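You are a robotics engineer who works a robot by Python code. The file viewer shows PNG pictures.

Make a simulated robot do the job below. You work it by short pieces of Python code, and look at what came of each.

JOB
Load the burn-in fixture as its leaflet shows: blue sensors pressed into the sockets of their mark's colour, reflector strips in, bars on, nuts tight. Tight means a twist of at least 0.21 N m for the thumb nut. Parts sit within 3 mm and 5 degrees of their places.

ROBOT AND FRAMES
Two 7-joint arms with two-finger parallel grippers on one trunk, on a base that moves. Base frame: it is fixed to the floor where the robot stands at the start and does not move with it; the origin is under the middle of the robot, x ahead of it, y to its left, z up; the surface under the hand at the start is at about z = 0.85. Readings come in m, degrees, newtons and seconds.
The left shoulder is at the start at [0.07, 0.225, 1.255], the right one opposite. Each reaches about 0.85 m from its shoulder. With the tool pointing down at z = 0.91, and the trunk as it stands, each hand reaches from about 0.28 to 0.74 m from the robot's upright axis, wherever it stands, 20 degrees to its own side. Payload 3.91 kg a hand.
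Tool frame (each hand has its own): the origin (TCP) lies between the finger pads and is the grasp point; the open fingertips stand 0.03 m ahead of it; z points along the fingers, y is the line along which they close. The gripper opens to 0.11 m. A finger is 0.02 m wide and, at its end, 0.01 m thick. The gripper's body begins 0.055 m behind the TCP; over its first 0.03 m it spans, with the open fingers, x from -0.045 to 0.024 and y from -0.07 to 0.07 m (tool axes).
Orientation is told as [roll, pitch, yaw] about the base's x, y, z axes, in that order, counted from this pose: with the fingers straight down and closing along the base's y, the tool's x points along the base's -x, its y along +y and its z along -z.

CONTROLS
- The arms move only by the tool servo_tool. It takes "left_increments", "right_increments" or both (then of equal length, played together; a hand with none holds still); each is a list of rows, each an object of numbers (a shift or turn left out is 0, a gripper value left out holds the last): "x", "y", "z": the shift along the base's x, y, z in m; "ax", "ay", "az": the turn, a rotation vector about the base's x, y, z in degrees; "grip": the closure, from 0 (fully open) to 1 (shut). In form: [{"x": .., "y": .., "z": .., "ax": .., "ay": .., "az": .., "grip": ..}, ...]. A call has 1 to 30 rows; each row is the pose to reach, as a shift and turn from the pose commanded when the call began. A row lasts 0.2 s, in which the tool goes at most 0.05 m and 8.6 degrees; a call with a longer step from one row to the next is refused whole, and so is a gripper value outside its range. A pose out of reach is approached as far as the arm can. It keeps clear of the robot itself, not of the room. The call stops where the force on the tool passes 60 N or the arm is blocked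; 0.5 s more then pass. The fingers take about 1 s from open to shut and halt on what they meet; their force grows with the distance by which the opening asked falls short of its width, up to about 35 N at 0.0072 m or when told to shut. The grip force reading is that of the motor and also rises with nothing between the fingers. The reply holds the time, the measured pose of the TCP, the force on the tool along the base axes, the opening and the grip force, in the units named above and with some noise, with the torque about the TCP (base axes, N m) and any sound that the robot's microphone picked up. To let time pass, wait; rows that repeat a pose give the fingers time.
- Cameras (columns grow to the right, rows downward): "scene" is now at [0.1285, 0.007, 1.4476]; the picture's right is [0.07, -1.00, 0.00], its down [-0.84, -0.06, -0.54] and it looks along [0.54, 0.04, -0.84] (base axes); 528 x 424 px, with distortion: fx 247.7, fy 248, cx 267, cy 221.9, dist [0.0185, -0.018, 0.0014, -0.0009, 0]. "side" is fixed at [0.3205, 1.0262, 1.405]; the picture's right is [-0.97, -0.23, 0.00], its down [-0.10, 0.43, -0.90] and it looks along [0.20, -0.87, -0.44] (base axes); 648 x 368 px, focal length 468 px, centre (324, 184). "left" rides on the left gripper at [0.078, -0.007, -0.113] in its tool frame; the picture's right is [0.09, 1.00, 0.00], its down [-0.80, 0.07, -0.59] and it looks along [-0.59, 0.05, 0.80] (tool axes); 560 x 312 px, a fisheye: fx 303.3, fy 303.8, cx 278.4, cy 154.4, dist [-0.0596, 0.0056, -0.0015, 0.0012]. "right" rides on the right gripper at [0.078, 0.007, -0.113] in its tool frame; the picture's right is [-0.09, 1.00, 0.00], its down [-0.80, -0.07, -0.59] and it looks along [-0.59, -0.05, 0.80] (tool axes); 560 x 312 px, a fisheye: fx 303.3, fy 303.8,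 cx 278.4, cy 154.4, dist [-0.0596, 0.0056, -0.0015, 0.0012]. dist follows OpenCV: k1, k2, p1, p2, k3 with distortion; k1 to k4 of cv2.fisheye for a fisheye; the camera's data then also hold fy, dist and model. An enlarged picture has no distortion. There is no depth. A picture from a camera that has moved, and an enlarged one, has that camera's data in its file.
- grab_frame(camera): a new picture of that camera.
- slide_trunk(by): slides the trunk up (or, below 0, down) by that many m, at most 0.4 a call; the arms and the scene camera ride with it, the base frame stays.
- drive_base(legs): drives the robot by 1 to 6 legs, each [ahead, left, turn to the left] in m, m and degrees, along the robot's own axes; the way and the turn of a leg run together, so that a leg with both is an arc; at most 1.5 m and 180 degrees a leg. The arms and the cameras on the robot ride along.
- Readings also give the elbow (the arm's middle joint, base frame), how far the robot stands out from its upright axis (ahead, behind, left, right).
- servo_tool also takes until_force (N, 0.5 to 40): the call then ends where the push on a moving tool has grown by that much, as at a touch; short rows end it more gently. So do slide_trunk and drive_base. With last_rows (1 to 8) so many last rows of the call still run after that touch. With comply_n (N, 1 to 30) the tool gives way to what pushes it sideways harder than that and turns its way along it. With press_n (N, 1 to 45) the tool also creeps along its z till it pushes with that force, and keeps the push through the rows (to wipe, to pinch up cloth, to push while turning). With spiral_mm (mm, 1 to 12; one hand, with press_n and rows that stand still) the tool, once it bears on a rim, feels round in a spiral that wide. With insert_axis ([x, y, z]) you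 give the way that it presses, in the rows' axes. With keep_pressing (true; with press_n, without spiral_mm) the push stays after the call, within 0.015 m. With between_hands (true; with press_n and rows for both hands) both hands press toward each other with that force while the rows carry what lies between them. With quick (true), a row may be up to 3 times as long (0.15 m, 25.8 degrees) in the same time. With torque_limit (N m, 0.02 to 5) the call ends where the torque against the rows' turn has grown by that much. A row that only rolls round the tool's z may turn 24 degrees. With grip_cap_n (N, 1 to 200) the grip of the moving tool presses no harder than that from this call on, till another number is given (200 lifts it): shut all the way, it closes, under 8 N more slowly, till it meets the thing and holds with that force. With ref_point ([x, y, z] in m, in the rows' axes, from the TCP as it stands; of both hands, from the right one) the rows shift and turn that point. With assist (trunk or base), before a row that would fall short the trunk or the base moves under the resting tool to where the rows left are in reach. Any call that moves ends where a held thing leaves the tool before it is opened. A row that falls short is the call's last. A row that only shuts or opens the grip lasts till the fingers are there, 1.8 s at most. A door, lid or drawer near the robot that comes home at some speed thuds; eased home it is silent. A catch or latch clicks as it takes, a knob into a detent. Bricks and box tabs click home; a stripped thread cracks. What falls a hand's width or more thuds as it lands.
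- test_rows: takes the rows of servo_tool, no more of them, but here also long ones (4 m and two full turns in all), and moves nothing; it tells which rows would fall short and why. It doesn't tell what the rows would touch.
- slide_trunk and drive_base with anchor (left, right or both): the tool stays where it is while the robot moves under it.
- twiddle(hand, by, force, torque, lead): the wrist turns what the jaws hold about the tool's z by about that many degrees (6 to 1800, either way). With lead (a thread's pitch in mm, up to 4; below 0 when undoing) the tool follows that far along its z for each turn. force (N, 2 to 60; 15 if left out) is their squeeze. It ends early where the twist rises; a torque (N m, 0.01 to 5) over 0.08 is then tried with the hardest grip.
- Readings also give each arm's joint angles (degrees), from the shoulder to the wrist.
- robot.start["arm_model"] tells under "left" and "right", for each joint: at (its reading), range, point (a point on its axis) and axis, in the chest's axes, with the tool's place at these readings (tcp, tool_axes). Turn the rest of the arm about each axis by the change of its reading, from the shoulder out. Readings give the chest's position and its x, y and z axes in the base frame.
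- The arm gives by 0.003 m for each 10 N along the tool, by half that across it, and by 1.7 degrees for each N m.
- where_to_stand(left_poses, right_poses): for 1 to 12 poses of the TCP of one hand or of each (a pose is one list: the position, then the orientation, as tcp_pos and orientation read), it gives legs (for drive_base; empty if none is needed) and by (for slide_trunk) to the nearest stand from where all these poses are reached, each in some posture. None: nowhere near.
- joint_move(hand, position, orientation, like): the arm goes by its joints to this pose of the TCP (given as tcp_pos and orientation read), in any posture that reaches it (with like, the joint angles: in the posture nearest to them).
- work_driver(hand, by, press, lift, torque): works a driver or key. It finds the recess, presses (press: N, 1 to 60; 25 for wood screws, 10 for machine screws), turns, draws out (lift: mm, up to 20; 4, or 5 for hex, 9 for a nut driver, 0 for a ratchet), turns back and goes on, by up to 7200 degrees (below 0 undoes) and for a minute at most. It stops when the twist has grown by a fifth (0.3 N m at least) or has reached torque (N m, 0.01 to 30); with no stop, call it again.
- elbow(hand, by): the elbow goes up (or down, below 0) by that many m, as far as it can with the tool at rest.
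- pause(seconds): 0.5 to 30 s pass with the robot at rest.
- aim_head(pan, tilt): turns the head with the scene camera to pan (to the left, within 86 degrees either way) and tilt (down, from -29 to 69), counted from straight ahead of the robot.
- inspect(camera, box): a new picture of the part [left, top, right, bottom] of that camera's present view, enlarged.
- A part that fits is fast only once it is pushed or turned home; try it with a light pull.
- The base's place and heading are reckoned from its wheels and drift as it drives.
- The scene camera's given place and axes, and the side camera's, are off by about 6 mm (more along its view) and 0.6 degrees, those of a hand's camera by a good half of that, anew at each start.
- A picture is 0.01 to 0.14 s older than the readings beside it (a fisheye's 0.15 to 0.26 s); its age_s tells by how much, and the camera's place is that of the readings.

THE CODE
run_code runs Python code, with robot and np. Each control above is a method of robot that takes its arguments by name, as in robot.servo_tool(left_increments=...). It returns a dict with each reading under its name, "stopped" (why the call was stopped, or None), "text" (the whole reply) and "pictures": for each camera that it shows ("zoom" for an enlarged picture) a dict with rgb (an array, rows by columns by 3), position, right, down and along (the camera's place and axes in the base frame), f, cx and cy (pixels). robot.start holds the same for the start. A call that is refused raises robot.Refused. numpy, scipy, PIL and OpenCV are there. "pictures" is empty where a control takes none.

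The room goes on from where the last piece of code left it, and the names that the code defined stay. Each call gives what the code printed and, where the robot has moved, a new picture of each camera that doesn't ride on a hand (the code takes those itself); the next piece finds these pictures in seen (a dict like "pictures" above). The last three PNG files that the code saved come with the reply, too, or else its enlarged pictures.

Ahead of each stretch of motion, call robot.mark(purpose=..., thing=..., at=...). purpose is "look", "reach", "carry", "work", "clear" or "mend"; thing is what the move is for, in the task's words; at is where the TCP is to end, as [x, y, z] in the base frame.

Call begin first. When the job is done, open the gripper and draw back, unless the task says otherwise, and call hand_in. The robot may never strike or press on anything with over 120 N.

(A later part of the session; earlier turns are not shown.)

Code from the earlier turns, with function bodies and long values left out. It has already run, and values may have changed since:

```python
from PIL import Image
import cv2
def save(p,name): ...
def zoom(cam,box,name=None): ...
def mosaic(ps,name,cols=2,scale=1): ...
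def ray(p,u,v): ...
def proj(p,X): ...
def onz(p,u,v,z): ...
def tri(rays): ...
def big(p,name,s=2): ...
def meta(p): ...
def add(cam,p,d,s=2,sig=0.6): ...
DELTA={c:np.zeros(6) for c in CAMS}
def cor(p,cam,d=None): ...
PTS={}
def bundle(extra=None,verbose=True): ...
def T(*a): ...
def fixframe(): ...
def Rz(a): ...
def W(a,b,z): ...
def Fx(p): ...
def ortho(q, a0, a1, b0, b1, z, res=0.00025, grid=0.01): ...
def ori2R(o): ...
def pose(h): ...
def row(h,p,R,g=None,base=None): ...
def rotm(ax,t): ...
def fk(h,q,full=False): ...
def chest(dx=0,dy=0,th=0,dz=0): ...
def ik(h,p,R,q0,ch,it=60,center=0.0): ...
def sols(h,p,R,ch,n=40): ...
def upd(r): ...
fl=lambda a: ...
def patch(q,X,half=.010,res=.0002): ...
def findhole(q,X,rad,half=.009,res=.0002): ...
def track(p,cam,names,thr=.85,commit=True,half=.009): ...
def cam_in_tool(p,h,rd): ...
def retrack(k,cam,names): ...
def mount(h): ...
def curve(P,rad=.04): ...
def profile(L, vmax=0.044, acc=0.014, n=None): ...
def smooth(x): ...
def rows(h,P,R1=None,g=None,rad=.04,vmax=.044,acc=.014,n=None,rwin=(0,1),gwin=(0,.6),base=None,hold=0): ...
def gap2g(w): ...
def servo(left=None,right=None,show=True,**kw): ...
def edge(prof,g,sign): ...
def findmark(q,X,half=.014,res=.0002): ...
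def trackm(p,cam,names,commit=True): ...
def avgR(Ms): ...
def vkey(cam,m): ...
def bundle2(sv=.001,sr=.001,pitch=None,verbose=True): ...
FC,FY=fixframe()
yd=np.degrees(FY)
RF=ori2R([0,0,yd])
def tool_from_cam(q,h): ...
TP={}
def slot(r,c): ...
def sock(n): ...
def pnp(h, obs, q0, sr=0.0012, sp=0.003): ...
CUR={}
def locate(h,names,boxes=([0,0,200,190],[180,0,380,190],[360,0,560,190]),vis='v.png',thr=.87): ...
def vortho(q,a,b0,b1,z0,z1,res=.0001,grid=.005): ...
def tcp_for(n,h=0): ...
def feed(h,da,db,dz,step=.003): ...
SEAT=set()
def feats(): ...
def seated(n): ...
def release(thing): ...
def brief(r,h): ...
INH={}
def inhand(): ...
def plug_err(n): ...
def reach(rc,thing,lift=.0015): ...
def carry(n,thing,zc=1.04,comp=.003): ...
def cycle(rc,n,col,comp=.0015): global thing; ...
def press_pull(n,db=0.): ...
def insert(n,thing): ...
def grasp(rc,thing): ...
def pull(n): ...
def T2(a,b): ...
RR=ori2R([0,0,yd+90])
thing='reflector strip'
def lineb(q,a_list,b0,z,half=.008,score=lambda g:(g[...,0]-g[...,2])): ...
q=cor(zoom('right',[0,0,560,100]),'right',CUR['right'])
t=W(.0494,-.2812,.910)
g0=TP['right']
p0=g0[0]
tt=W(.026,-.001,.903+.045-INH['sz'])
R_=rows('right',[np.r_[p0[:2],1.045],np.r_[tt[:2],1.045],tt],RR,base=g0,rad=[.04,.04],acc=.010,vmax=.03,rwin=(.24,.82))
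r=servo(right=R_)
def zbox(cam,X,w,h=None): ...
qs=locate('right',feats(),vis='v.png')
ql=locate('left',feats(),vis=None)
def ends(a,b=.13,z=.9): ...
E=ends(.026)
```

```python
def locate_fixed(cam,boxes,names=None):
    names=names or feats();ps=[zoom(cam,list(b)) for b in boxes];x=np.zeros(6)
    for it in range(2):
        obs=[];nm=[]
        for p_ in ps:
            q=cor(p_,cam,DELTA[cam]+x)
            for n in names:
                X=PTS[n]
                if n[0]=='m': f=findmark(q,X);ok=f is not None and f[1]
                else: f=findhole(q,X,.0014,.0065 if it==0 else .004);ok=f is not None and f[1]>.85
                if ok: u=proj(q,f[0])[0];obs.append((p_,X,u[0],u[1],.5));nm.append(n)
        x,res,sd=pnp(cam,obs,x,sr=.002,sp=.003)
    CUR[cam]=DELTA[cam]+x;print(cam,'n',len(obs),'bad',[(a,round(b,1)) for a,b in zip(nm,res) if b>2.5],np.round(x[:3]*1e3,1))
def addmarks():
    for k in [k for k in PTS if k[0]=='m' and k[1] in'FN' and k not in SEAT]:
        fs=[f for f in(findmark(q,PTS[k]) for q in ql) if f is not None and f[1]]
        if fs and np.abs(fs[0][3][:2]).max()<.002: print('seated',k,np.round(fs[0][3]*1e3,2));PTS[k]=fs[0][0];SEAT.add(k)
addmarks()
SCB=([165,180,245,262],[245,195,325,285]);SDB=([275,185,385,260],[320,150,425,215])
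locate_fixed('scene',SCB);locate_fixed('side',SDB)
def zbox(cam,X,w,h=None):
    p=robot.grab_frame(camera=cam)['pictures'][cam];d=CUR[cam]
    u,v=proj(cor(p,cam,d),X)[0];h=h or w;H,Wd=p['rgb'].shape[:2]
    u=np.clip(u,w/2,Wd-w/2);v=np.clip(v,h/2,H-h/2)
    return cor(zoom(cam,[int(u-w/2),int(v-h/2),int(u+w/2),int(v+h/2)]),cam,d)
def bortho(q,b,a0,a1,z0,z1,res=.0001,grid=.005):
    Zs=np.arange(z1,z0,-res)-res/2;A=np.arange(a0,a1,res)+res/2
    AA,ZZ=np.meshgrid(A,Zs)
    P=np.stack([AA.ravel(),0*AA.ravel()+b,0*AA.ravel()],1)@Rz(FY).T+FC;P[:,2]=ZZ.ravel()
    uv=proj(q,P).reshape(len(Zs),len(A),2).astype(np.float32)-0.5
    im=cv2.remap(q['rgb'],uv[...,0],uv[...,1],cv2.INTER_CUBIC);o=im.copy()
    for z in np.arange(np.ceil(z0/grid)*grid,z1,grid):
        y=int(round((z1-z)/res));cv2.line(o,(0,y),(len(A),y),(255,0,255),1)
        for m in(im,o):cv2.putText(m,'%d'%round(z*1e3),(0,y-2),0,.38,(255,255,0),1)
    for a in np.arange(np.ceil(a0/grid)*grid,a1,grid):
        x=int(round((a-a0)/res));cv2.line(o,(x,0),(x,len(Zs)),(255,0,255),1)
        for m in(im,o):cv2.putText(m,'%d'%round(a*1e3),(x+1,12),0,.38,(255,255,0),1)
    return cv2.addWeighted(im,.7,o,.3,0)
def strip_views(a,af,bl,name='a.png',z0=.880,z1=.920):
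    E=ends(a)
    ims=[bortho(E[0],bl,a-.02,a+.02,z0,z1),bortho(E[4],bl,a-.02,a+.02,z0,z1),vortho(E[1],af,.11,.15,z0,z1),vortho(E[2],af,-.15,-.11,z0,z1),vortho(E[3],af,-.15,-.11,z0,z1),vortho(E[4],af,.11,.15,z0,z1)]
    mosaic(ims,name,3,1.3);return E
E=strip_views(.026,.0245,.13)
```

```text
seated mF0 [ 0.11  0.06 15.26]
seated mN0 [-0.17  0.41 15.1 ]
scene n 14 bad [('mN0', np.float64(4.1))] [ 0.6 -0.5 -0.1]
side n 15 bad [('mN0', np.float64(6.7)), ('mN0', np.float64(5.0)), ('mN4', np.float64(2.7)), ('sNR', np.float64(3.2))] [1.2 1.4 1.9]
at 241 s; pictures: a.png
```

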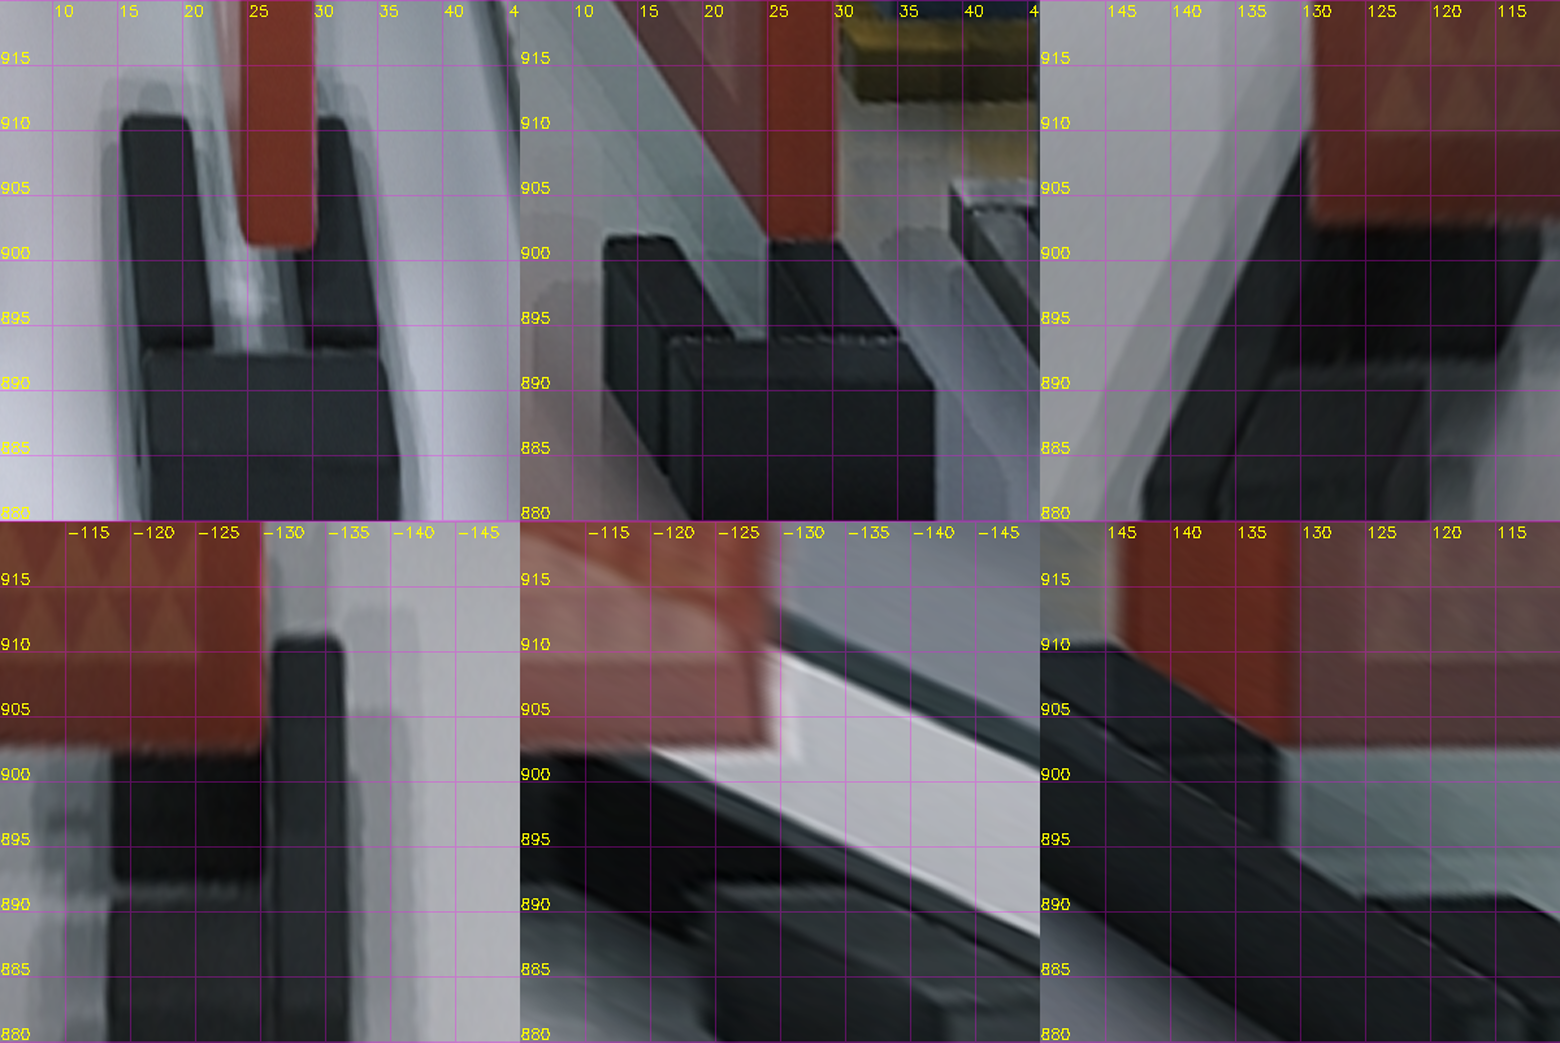

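```python
SEAT.discard('mN0')
def nudge(h,da,db,dz,yaw=0.,n=3,**kw):
    d=Rz(FY)@[da,db,0];prof={1:[(1,1)],2:[(.8,.5),(1,1)],3:[(.55,.35),(.92,.75),(1,1)]}[n]
    R_=[dict(x=float(d[0]*w),y=float(d[1]*w),z=float(dz*u),az=float(yaw*w)) for w,u in prof]
    return servo(**{h:R_},**kw)
r=nudge('right',-.0011,.0006,-.0058)
qs=locate('right',feats(),vis=None);ql=locate('left',feats(),vis=None);locate_fixed('scene',SCB)
E=strip_views(.026,.0232,.13)
```

```text
t=241.9 right fix [ 25.9  -0.9 952.7] ori [-0.2, -0.2, 80.6] F [-0.1, -1.2, -0.6] M [0.01, 0.04, 0.0] gap 0.005 gf 34.9
locate right n 9 bad [] sd [0.21 0.21 0.15] tool [ 26.02  -1.2  952.71] [-0.17 -0.12 89.96] minus reading [ 0.1 -0.3  0. ]
locate left n 13 bad [] sd [0.41 0.33 0.19] tool [   0.56  221.64 1045.07] [ -0.14  -0.42 -89.69] minus reading [-0.   0.1  0.2]
scene n 13 bad [] [ 0.7 -0.5  0.1]
at 242 s; pictures: scene, side, a.png
```

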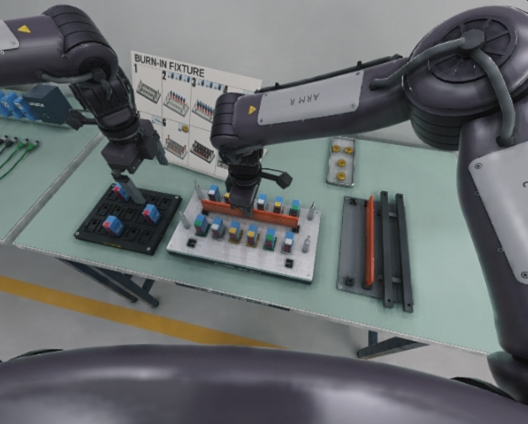

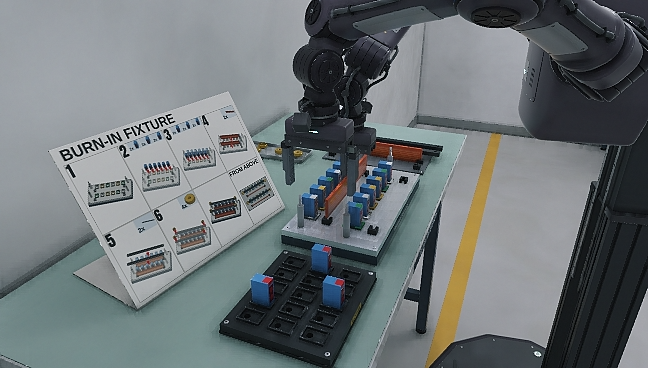

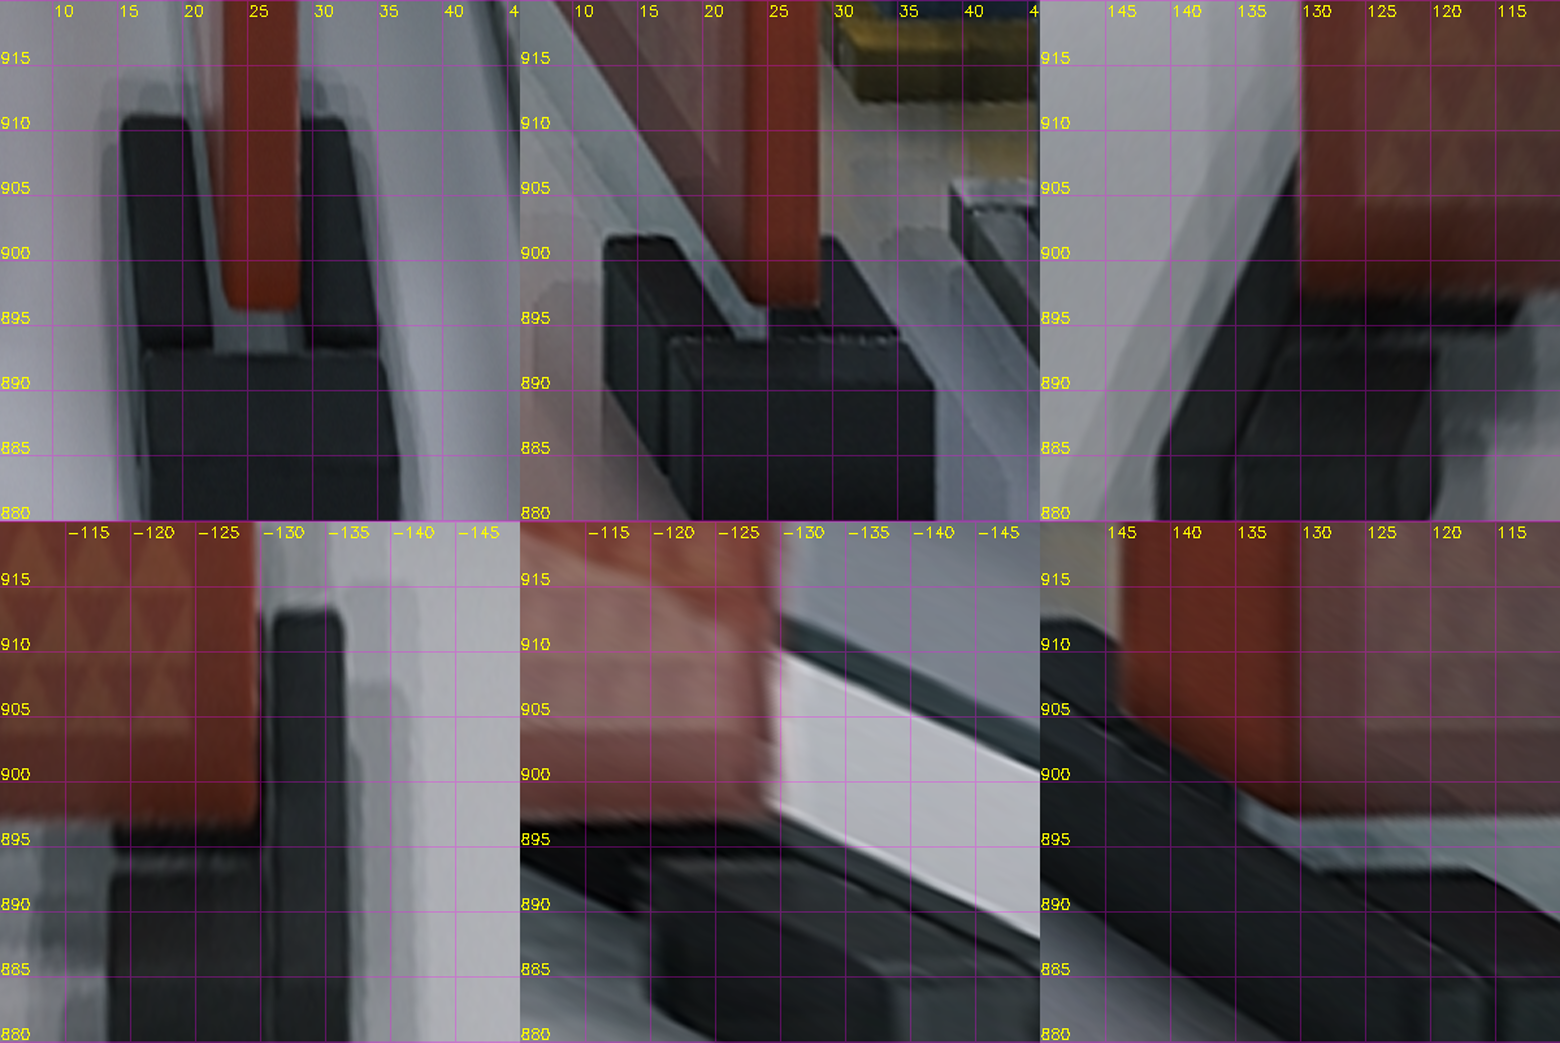

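```python
r=servo(right=feed('right',0,0,-.017,.0022),until_force=4)
qs=locate('right',feats(),vis=None);ql=locate('left',feats(),vis=None);locate_fixed('scene',SCB)
E=ends(.026);mosaic(E+[qs[1]],'a.png',3,.8)
```

```text
t=243.0 right fix [ 25.9   0.6 949.7] ori [-0.2, -0.2, 80.6] F [0.0, -0.2, -0.6] M [0.03, -0.03, 0.0] gap 0.005 gf 35.2
    ["stopped in row 3 (right hand): the force on the tool changed by as much as was asked; the commanded pose now lies on the row's line, as far along as the tool got"]
locate right n 9 bad [] sd [0.21 0.21 0.15] tool [ 26.67  -0.74 949.68] [-0.13 -0.11 89.98] minus reading [ 0.8 -1.3 -0. ]
locate left n 13 bad [] sd [0.43 0.33 0.19] tool [   0.66  221.79 1044.94] [ -0.15  -0.43 -89.7 ] minus reading [ 0.1 -0.   0.2]
scene n 13 bad [] [ 0.6 -0.7 -0. ]
at 243 s; pictures: scene, side, a.png
```

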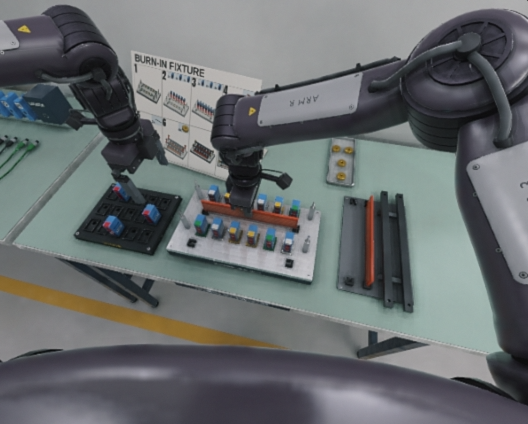

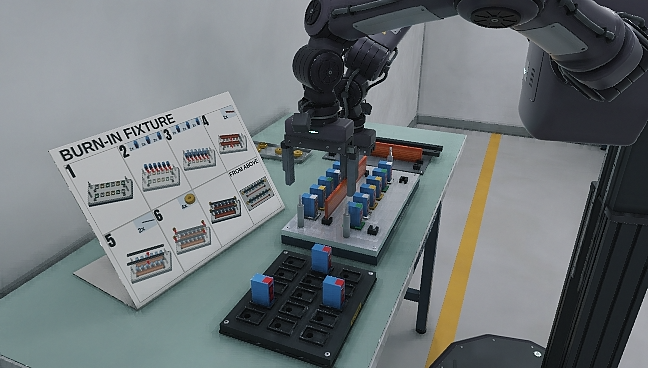

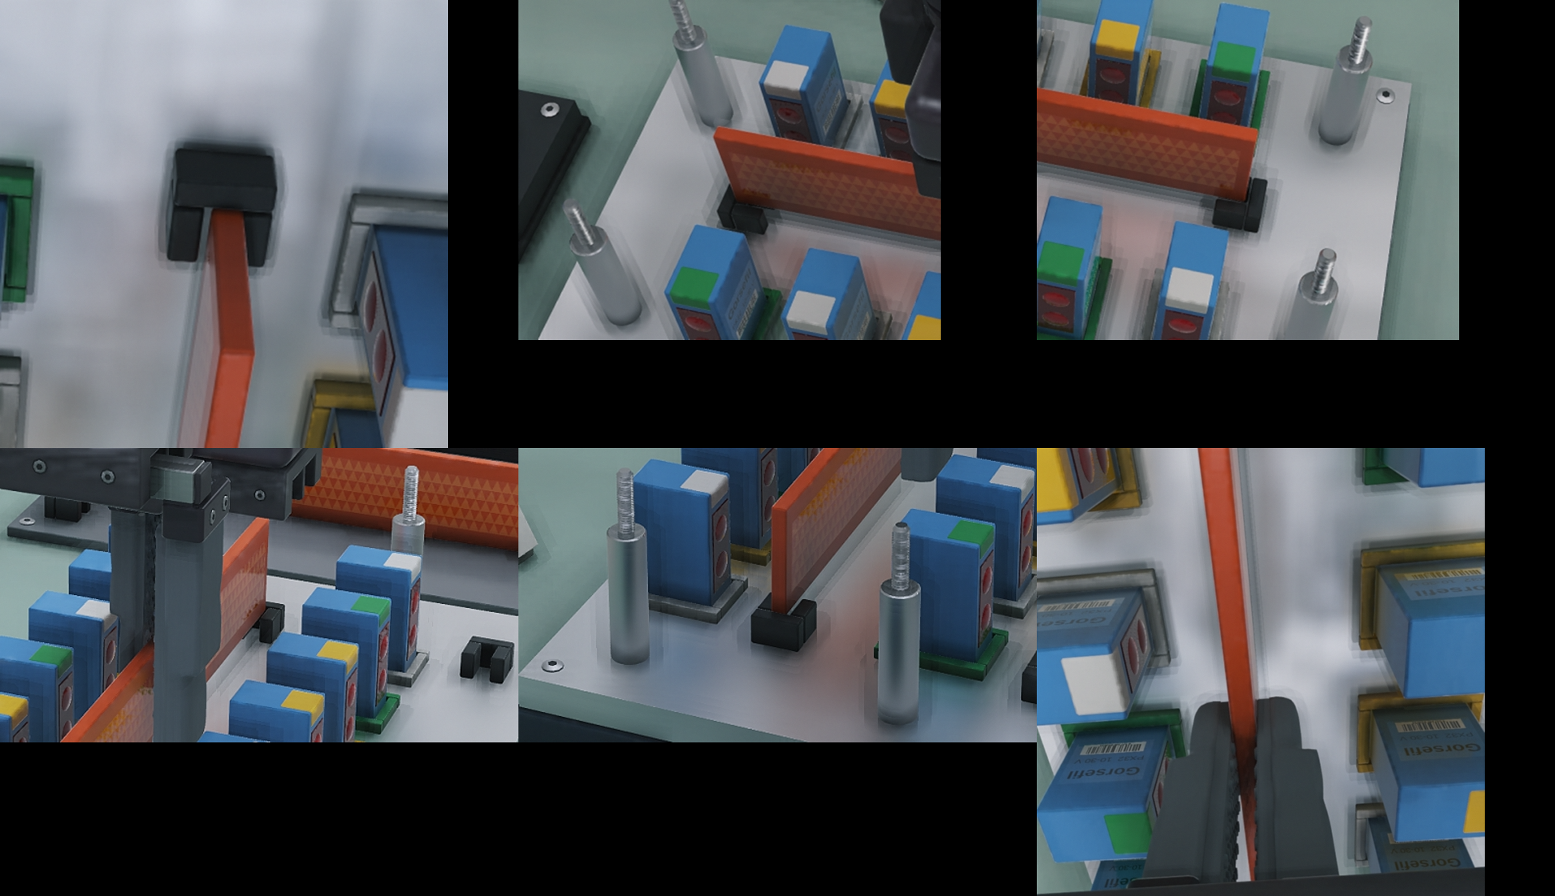

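```python
def steps(lst):
    out=[]
    for da,db,dz in lst:
        d=Rz(FY)@[da*1e-3,db*1e-3,0];out.append(dict(x=float(d[0]),y=float(d[1]),z=float(dz*1e-3)))
    return out
r=servo(right=steps([(-.5,-.2,-.3),(-.9,-.3,-1.0),(-.9,-.3,-2.2)]+[(-.8,-.3,-z) for z in(4,6,8,10,12,14)]),until_force=5)
qs=locate('right',feats(),vis=None)
E=ends(.026);mosaic(E+[qs[1]],'a.png',3,.8)
```

```text
t=245.4 right fix [ 26.   -0.1 938.1] ori [-0.2, -0.3, 80.6] F [0.7, -0.5, -0.3] M [0.15, -0.05, 0.04] gap 0.005 gf 34.5
    ["stopped in row 9 (right hand): the force on the tool changed by as much as was asked; the commanded pose now lies on the row's line, as far along as the tool got"]
locate right n 9 bad [] sd [0.2  0.2  0.13] tool [ 25.8   -1.54 939.11] [-0.23 -0.22 90.02] minus reading [-0.2 -1.4  1. ]
at 245 s; pictures: scene, side, a.png
```

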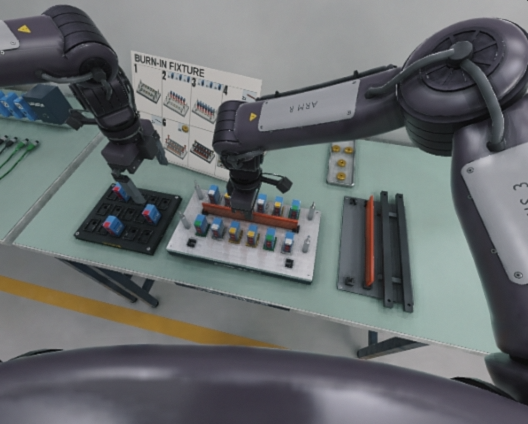

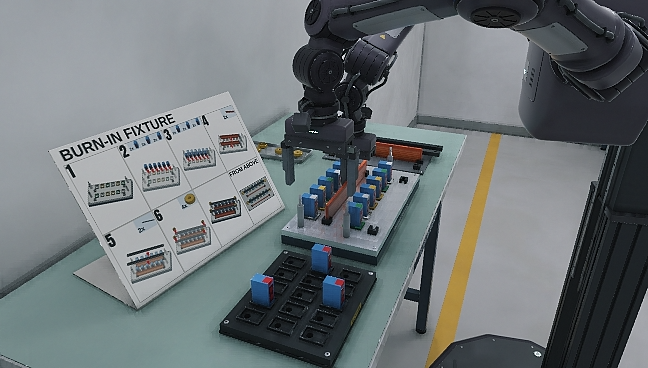

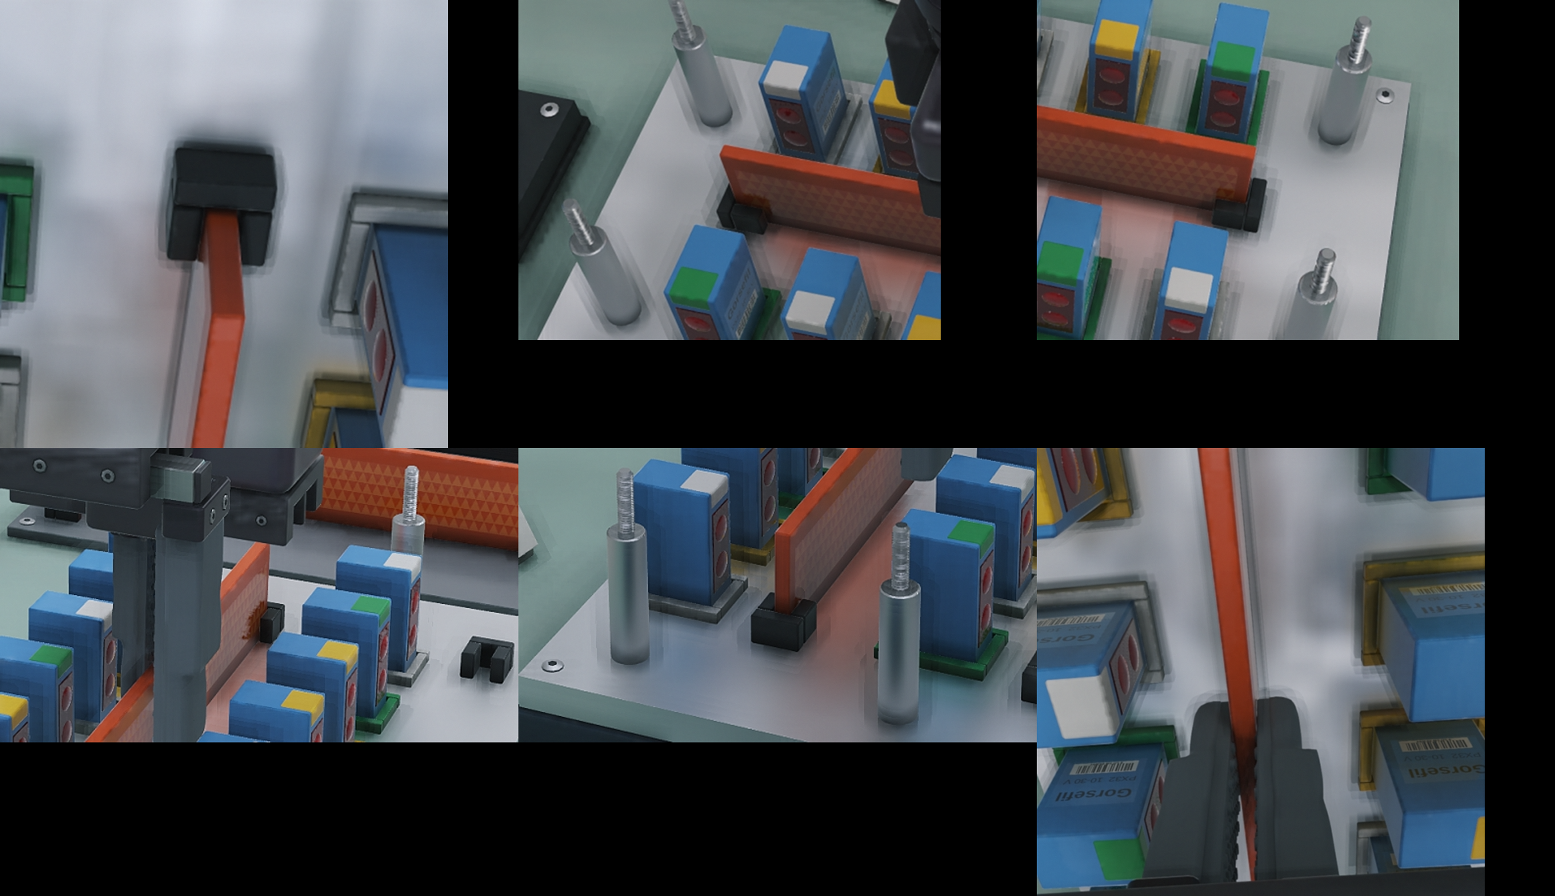

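```python
robot.mark(purpose='work',thing=thing,at=fl(W(.026,0,.938)))
r=servo(right=[dict(z=0.)]*4,press_n=14)
qs=locate('right',feats(),vis=None)
locate_fixed('scene',SCB);locate_fixed('side',SDB)
E=ends(.026)
mosaic([vortho(E[1],.023,.09,.14,.875,.935),vortho(E[2],.023,-.14,-.09,.875,.935),vortho(E[4],.023,.09,.14,.875,.935)],'a.png',3,1)
```

```text
t=246.7 right fix [ 25.8  -0.4 938.1] ori [-0.3, -0.3, 80.6] F [-1.1, -1.3, 13.9] M [0.26, 0.01, 0.06] gap 0.005 gf 34.6
locate right n 9 bad [] sd [0.19 0.19 0.13] tool [ 25.62  -1.84 939.06] [-0.37 -0.31 90.05] minus reading [-0.2 -1.5  1. ]
scene n 14 bad [] [ 0.7 -0.6  0. ]
side n 14 bad [('mN4', np.float64(2.7)), ('sNR', np.float64(2.9))] [1.  0.8 1.9]
at 247 s; pictures: scene, side, a.png
```

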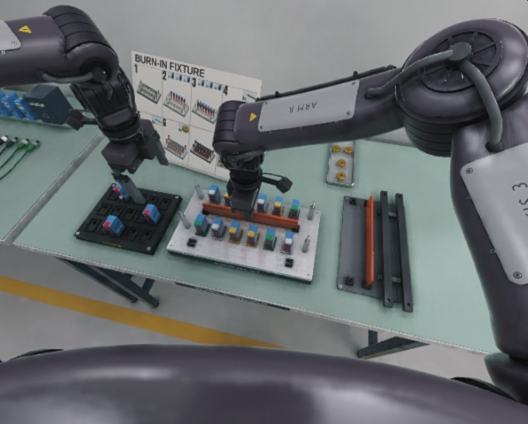

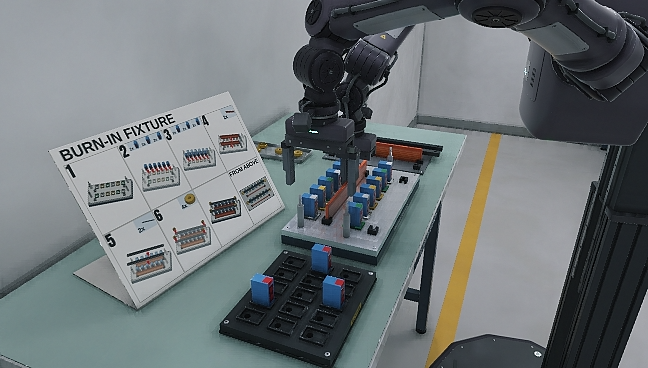

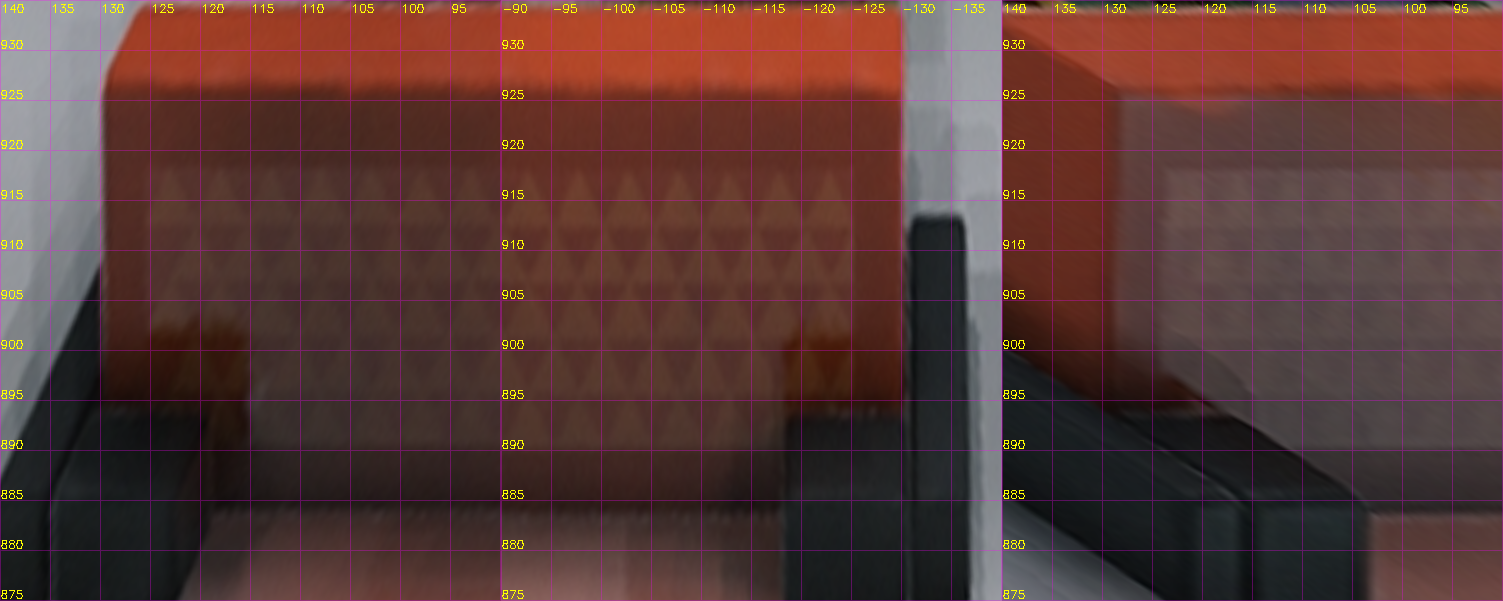

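```python
def let_go(h,gap,lift):
    robot.mark(purpose='clear',thing=thing,at=fl(TP[h][0]))
    return servo(**{h:[dict(z=lift),dict(z=lift,grip=gap2g(gap))]})
r=let_go('right',.024,.0055)
p0=TP['right'][0];t=W(.0494,-.3232,.910);tt=t+[0,0,.032]
R_=rows('right',[np.r_[p0[:2],1.02],np.r_[tt[:2],1.02],tt],RF,base=TP['right'],rad=[.04,.05],acc=.012,rwin=(.2,.85))
print(len(R_),[(round(Fx(p0+[x['x'],x['y'],x['z']])[1]*1e3),round(float(p0[2]+x['z']),3),round(x['az'])) for x in R_])
assert robot.test_rows(right_increments=R_)['text']=='every row is in reach'
robot.mark(purpose='reach',thing=thing,at=fl(t))
r=servo(right=R_)
qs=locate('right',feats(),vis=None)
L_=lineb(qs[1],[-.005,.01,.02,.03,.08,.09],-.323,.899);print(L_)
big(qs[1],'a.png',1.2)
```

```text
t=247.6 right fix [ 25.   -2.5 939.4] ori [-0.3, -0.2, 80.6] F [0.1, -0.5, -0.7] M [-0.02, 0.0, -0.02] gap 0.0241 gf 0.1
25 [(-2, 0.943, 0), (-2, 0.953, 0), (-2, 0.969, 0), (-3, 0.99, 0), (-11, 1.009, 0), (-29, 1.019, -1), (-50, 1.02, -4), (-71, 1.02, -8), (-92, 1.02, -14), (-113, 1.02, -20), (-135, 1.02, -28), (-156, 1.02, -36), (-177, 1.02, -44), (-198, 1.02, -52), (-219, 1.02, -60), (-240, 1.02, -68), (-261, 1.02, -75), (-282, 1.019, -81), (-302, 1.014, -85), (-317, 0.999, -89), (-323, 0.979, -90), (-323, 0.963, -90), (-323, 0.951, -90), (-323, 0.944, -90), (-323, 0.942, -90)]
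t=253.5 right fix [  51.2 -321.5  940.9] ori [0.2, 0.4, -9.6] F [-0.2, 0.1, 0.5] M [-0.03, 0.01, 0.0] gap 0.0241 gf 0.1
locate right n 2 bad [] sd [0.44 0.52 0.33] tool [  49.17 -324.79  941.08] [ 0.14  0.25 -0.11] minus reading [-2.  -3.2  0.2]
[[  -5.     -322.9313    7.002 ]
 [  10.     -322.909     7.0104]
 [  20.     -322.9115    7.0117]
 [  30.     -322.9118    6.9831]
 [  80.     -322.8709    6.9809]
 [  90.     -322.9245    6.9282]]
at 254 s; pictures: scene, side, a.png
```

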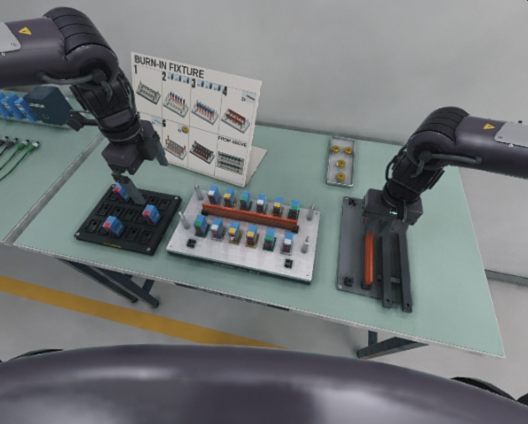

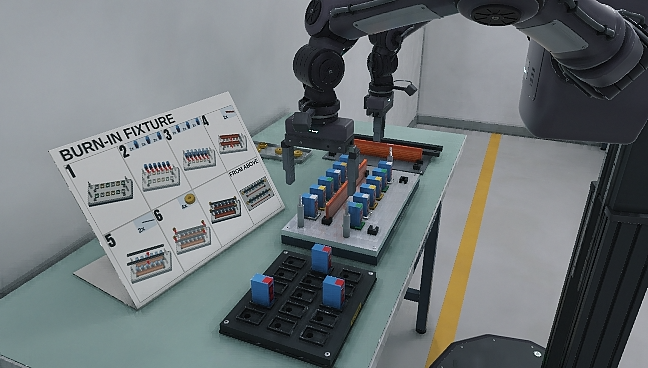

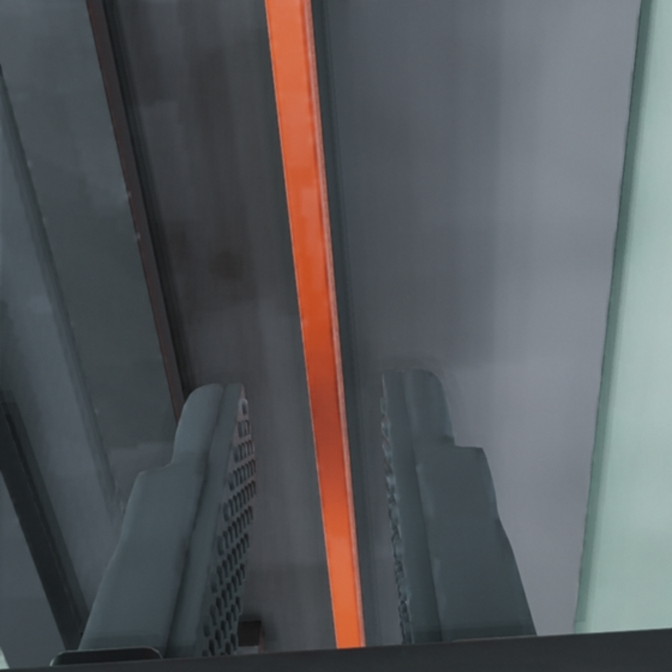

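```python
t=W(.0494,-.3235,.910)
R_=rows('right',[t],RF,base=TP['right'],acc=.008);R_.append(dict(R_[-1],grip=1.0))
r=servo(right=R_);assert r['stopped'] is None and .003<r['right_finger_gap']<.007
qs=locate('right',feats(),vis=None)
g0=TP['right'];print(Fx(g0[0])*1e3);INH['sz']=.900-g0[0][2]
p0=g0[0];tt=W(-.0767,-.0005,.903+.045-INH['sz'])
R_=rows('right',[np.r_[p0[:2],1.045],np.r_[tt[:2],1.045],tt],RR,base=g0,rad=[.04,.04],acc=.010,vmax=.034,rwin=(.23,.82))
assert robot.test_rows(right_increments=R_)['text']=='every row is in reach'
robot.mark(purpose='carry',thing=thing,at=fl(W(-.0762,0,.939)))
r=servo(right=R_)
qs=locate('right',feats(),vis=None);ql=locate('left',feats(),vis=None);locate_fixed('scene',SCB);locate_fixed('side',SDB)
E=strip_views(-.0762,Fx(TP['right'][0])[0]-.003,.13)
```

```text
t=255.4 right fix [  49.3 -321.8  909.8] ori [0.3, -0.1, -9.7] F [-0.9, -2.1, 0.1] M [-0.08, 0.01, 0.07] gap 0.0051 gf 35.0
too few features ['sFR']
[  48.7991 -321.6817  909.7243]
t=261.9 right fix [-74.7   0.7 958.9] ori [-0.3, -0.1, 80.6] F [0.5, -0.9, -1.1] M [-0.04, 0.01, -0.02] gap 0.0051 gf 35.1
locate right n 10 bad [] sd [0.21 0.23 0.21] tool [-75.94  -0.04 958.24] [-0.2   0.02 90.09] minus reading [-1.2 -0.7 -0.7]
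locate left n 13 bad [] sd [0.41 0.33 0.19] tool [   0.52  221.6  1045.09] [ -0.14  -0.42 -89.69] minus reading [0.7 0.5 0.4]
scene n 10 bad [] [ 0.7 -0.4 -0.1]
side n 12 bad [('sNR', np.float64(2.6))] [0.9 0.9 1.5]
at 262 s; pictures: scene, side, a.png
```

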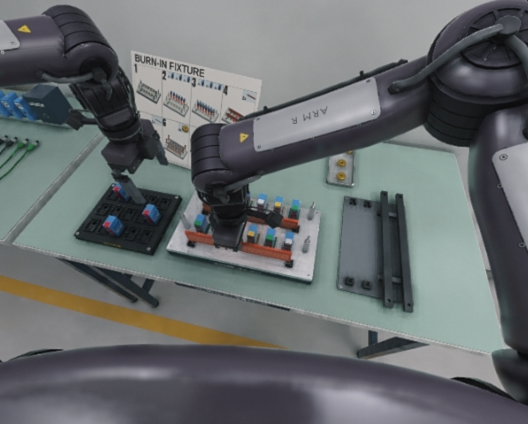

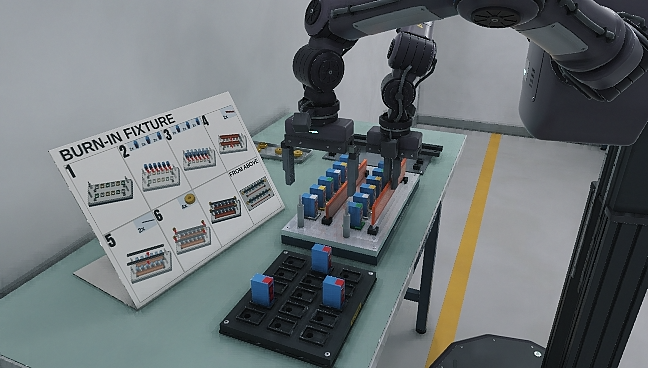

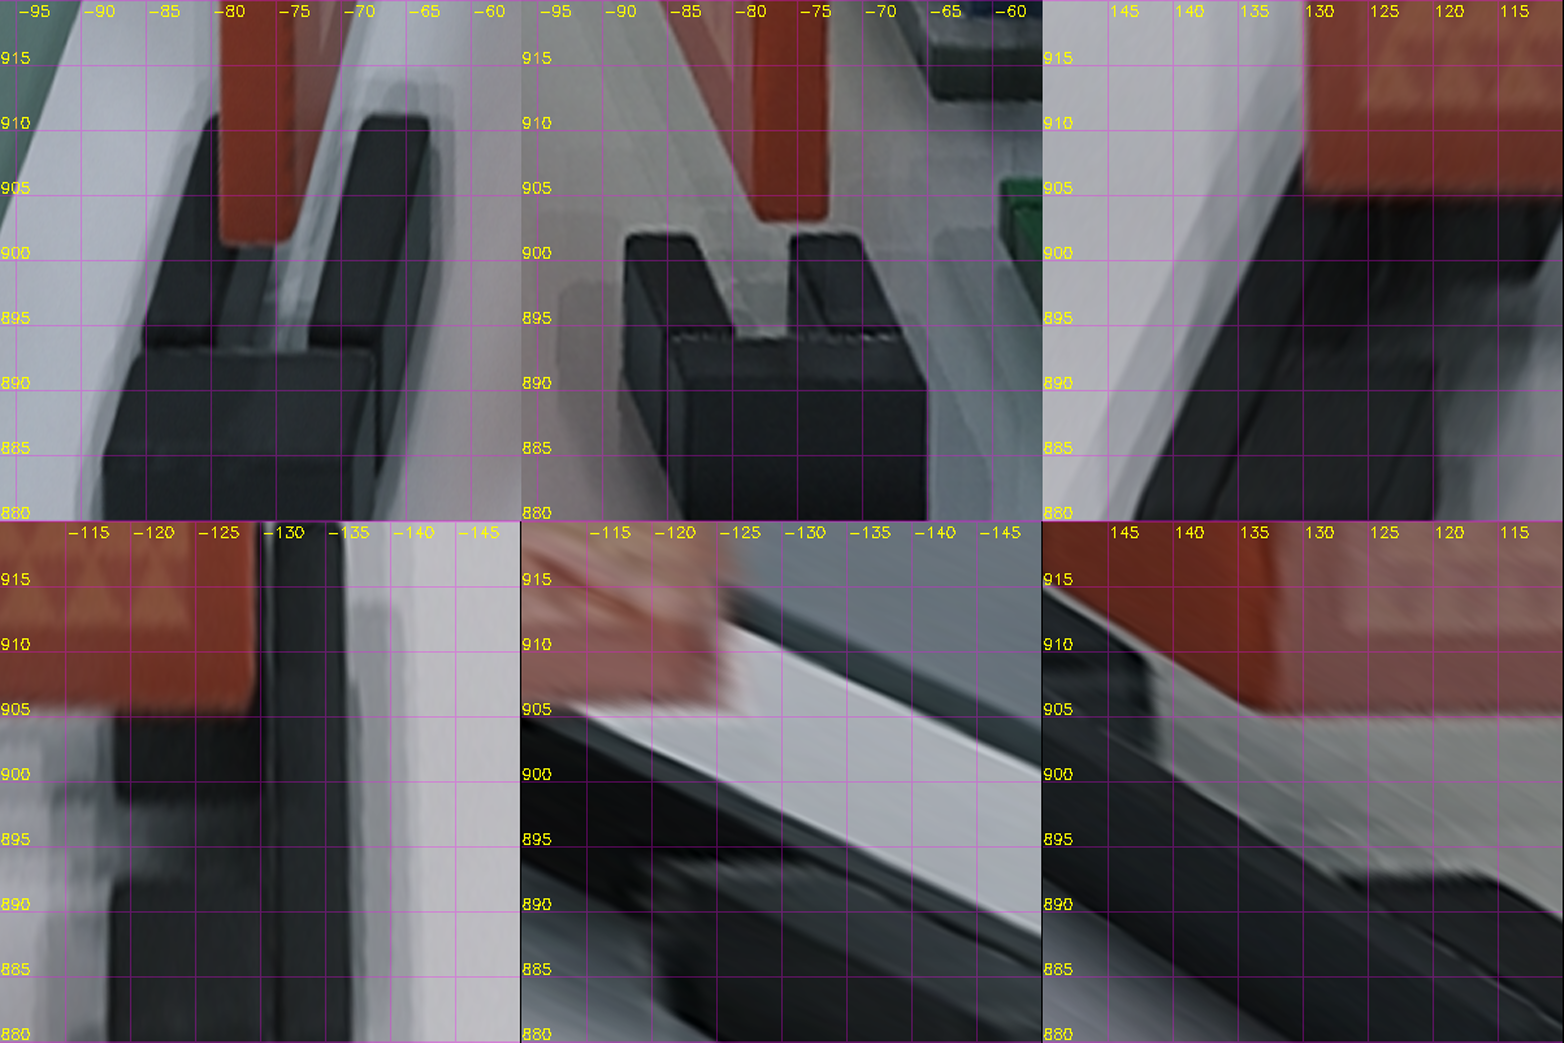

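```python
r=nudge('right',-.0005,-.0007,-.0068,yaw=-.05)
qs=locate('right',feats(),vis=None);ql=locate('left',feats(),vis=None);locate_fixed('scene',SCB)
E=strip_views(-.0762,Fx(TP['right'][0])[0]-.003,.13)
```

```text
t=263.0 right fix [-75.8  -2.1 950.5] ori [-0.3, 0.0, 80.6] F [0.0, 0.3, -2.4] M [0.01, 0.0, -0.01] gap 0.0051 gf 34.9
locate right n 9 bad [] sd [0.21 0.23 0.2 ] tool [-76.35  -2.18 951.29] [-0.19 -0.01 90.06] minus reading [-0.6 -0.1  0.8]
locate left n 13 bad [] sd [0.41 0.33 0.19] tool [   0.56  221.51 1045.13] [ -0.15  -0.42 -89.69] minus reading [0.7 0.4 0.4]
scene n 10 bad [] [ 0.7 -0.4 -0.1]
at 263 s; pictures: scene, side, a.png
```

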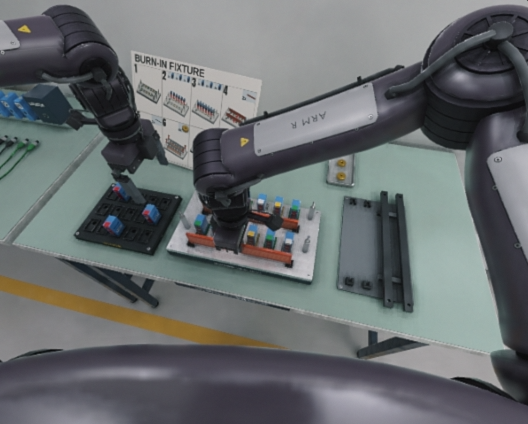

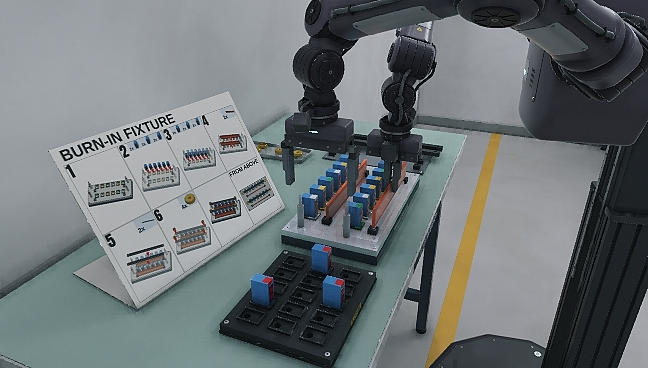

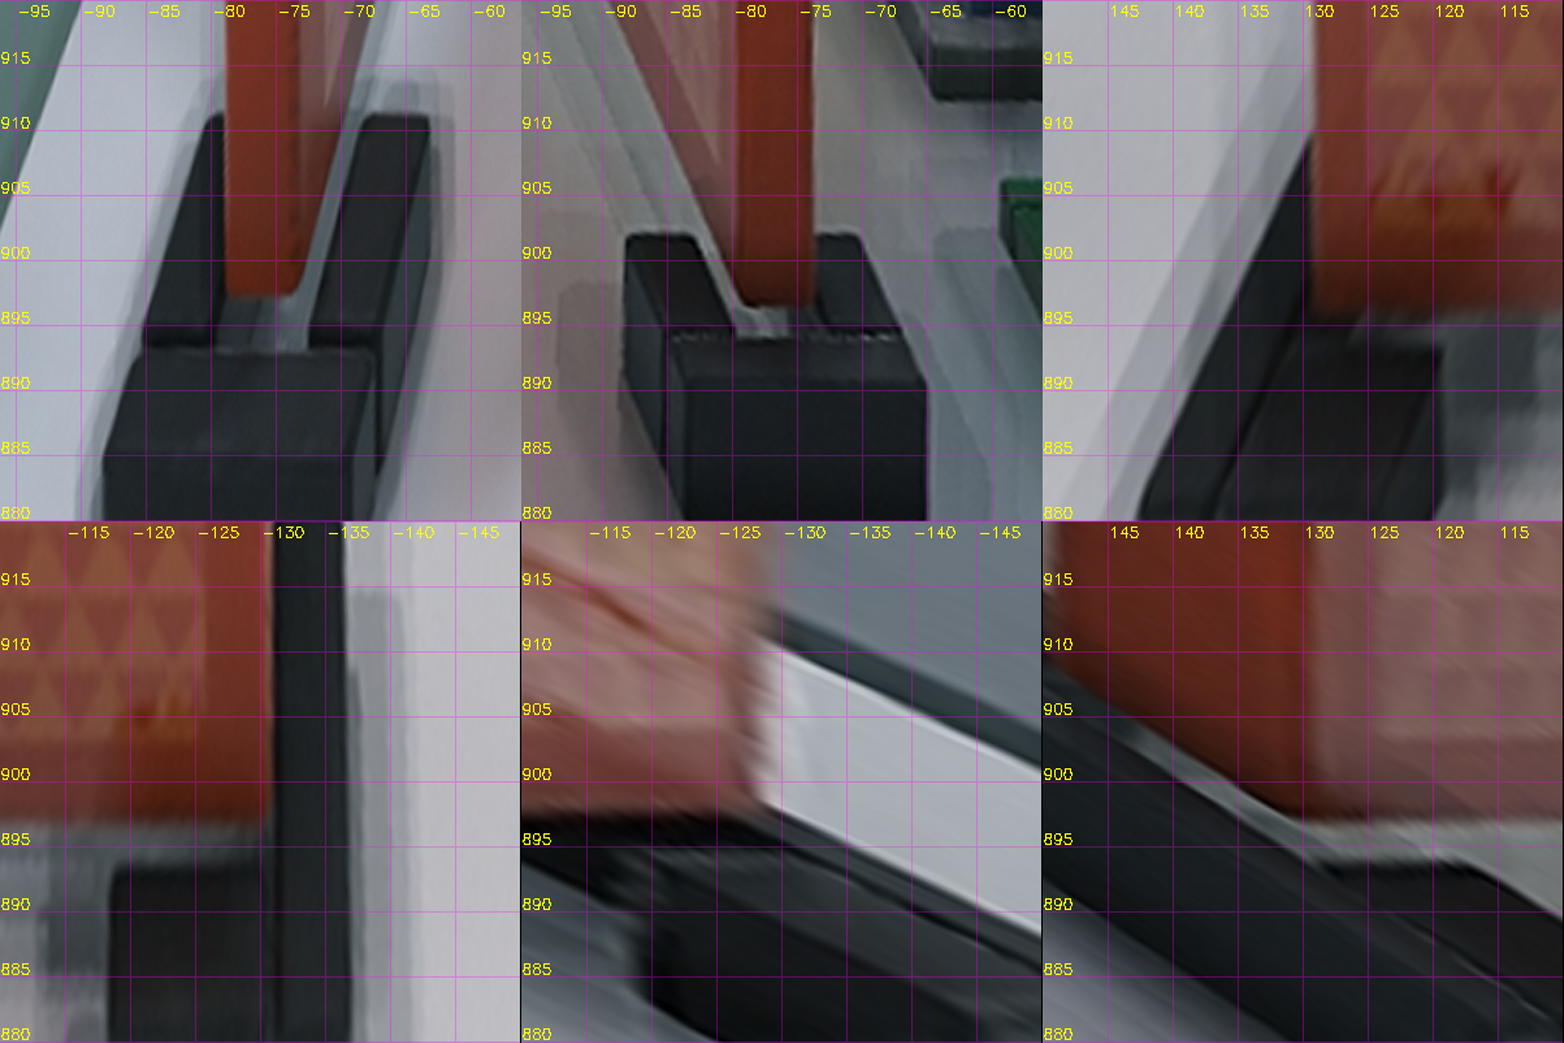

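```python
r=servo(right=steps([(0,.6,-.5),(0,.7,-1.7)]+[(0,.7,-z) for z in(3.2,5,7,9,11,13,15,17)]),until_force=6)
qs=locate('right',feats(),vis=None)
E=ends(-.0762);mosaic(E+[qs[1]],'a.png',3,.8)
```

```text
t=265.6 right fix [-75.9  -0.7 938.3] ori [-0.3, -0.2, 80.6] F [0.8, -1.2, 0.0] M [0.0, 0.02, -0.03] gap 0.0051 gf 34.9
    ["stopped in row 10 (right hand): the force on the tool changed by as much as was asked; the commanded pose now lies on the row's line, as far along as the tool got"]
locate right n 8 bad [] sd [0.23 0.22 0.21] tool [-76.28  -1.29 937.9 ] [-0.28 -0.15 90.11] minus reading [-0.4 -0.6 -0.4]
at 266 s; pictures: scene, side, a.png
```

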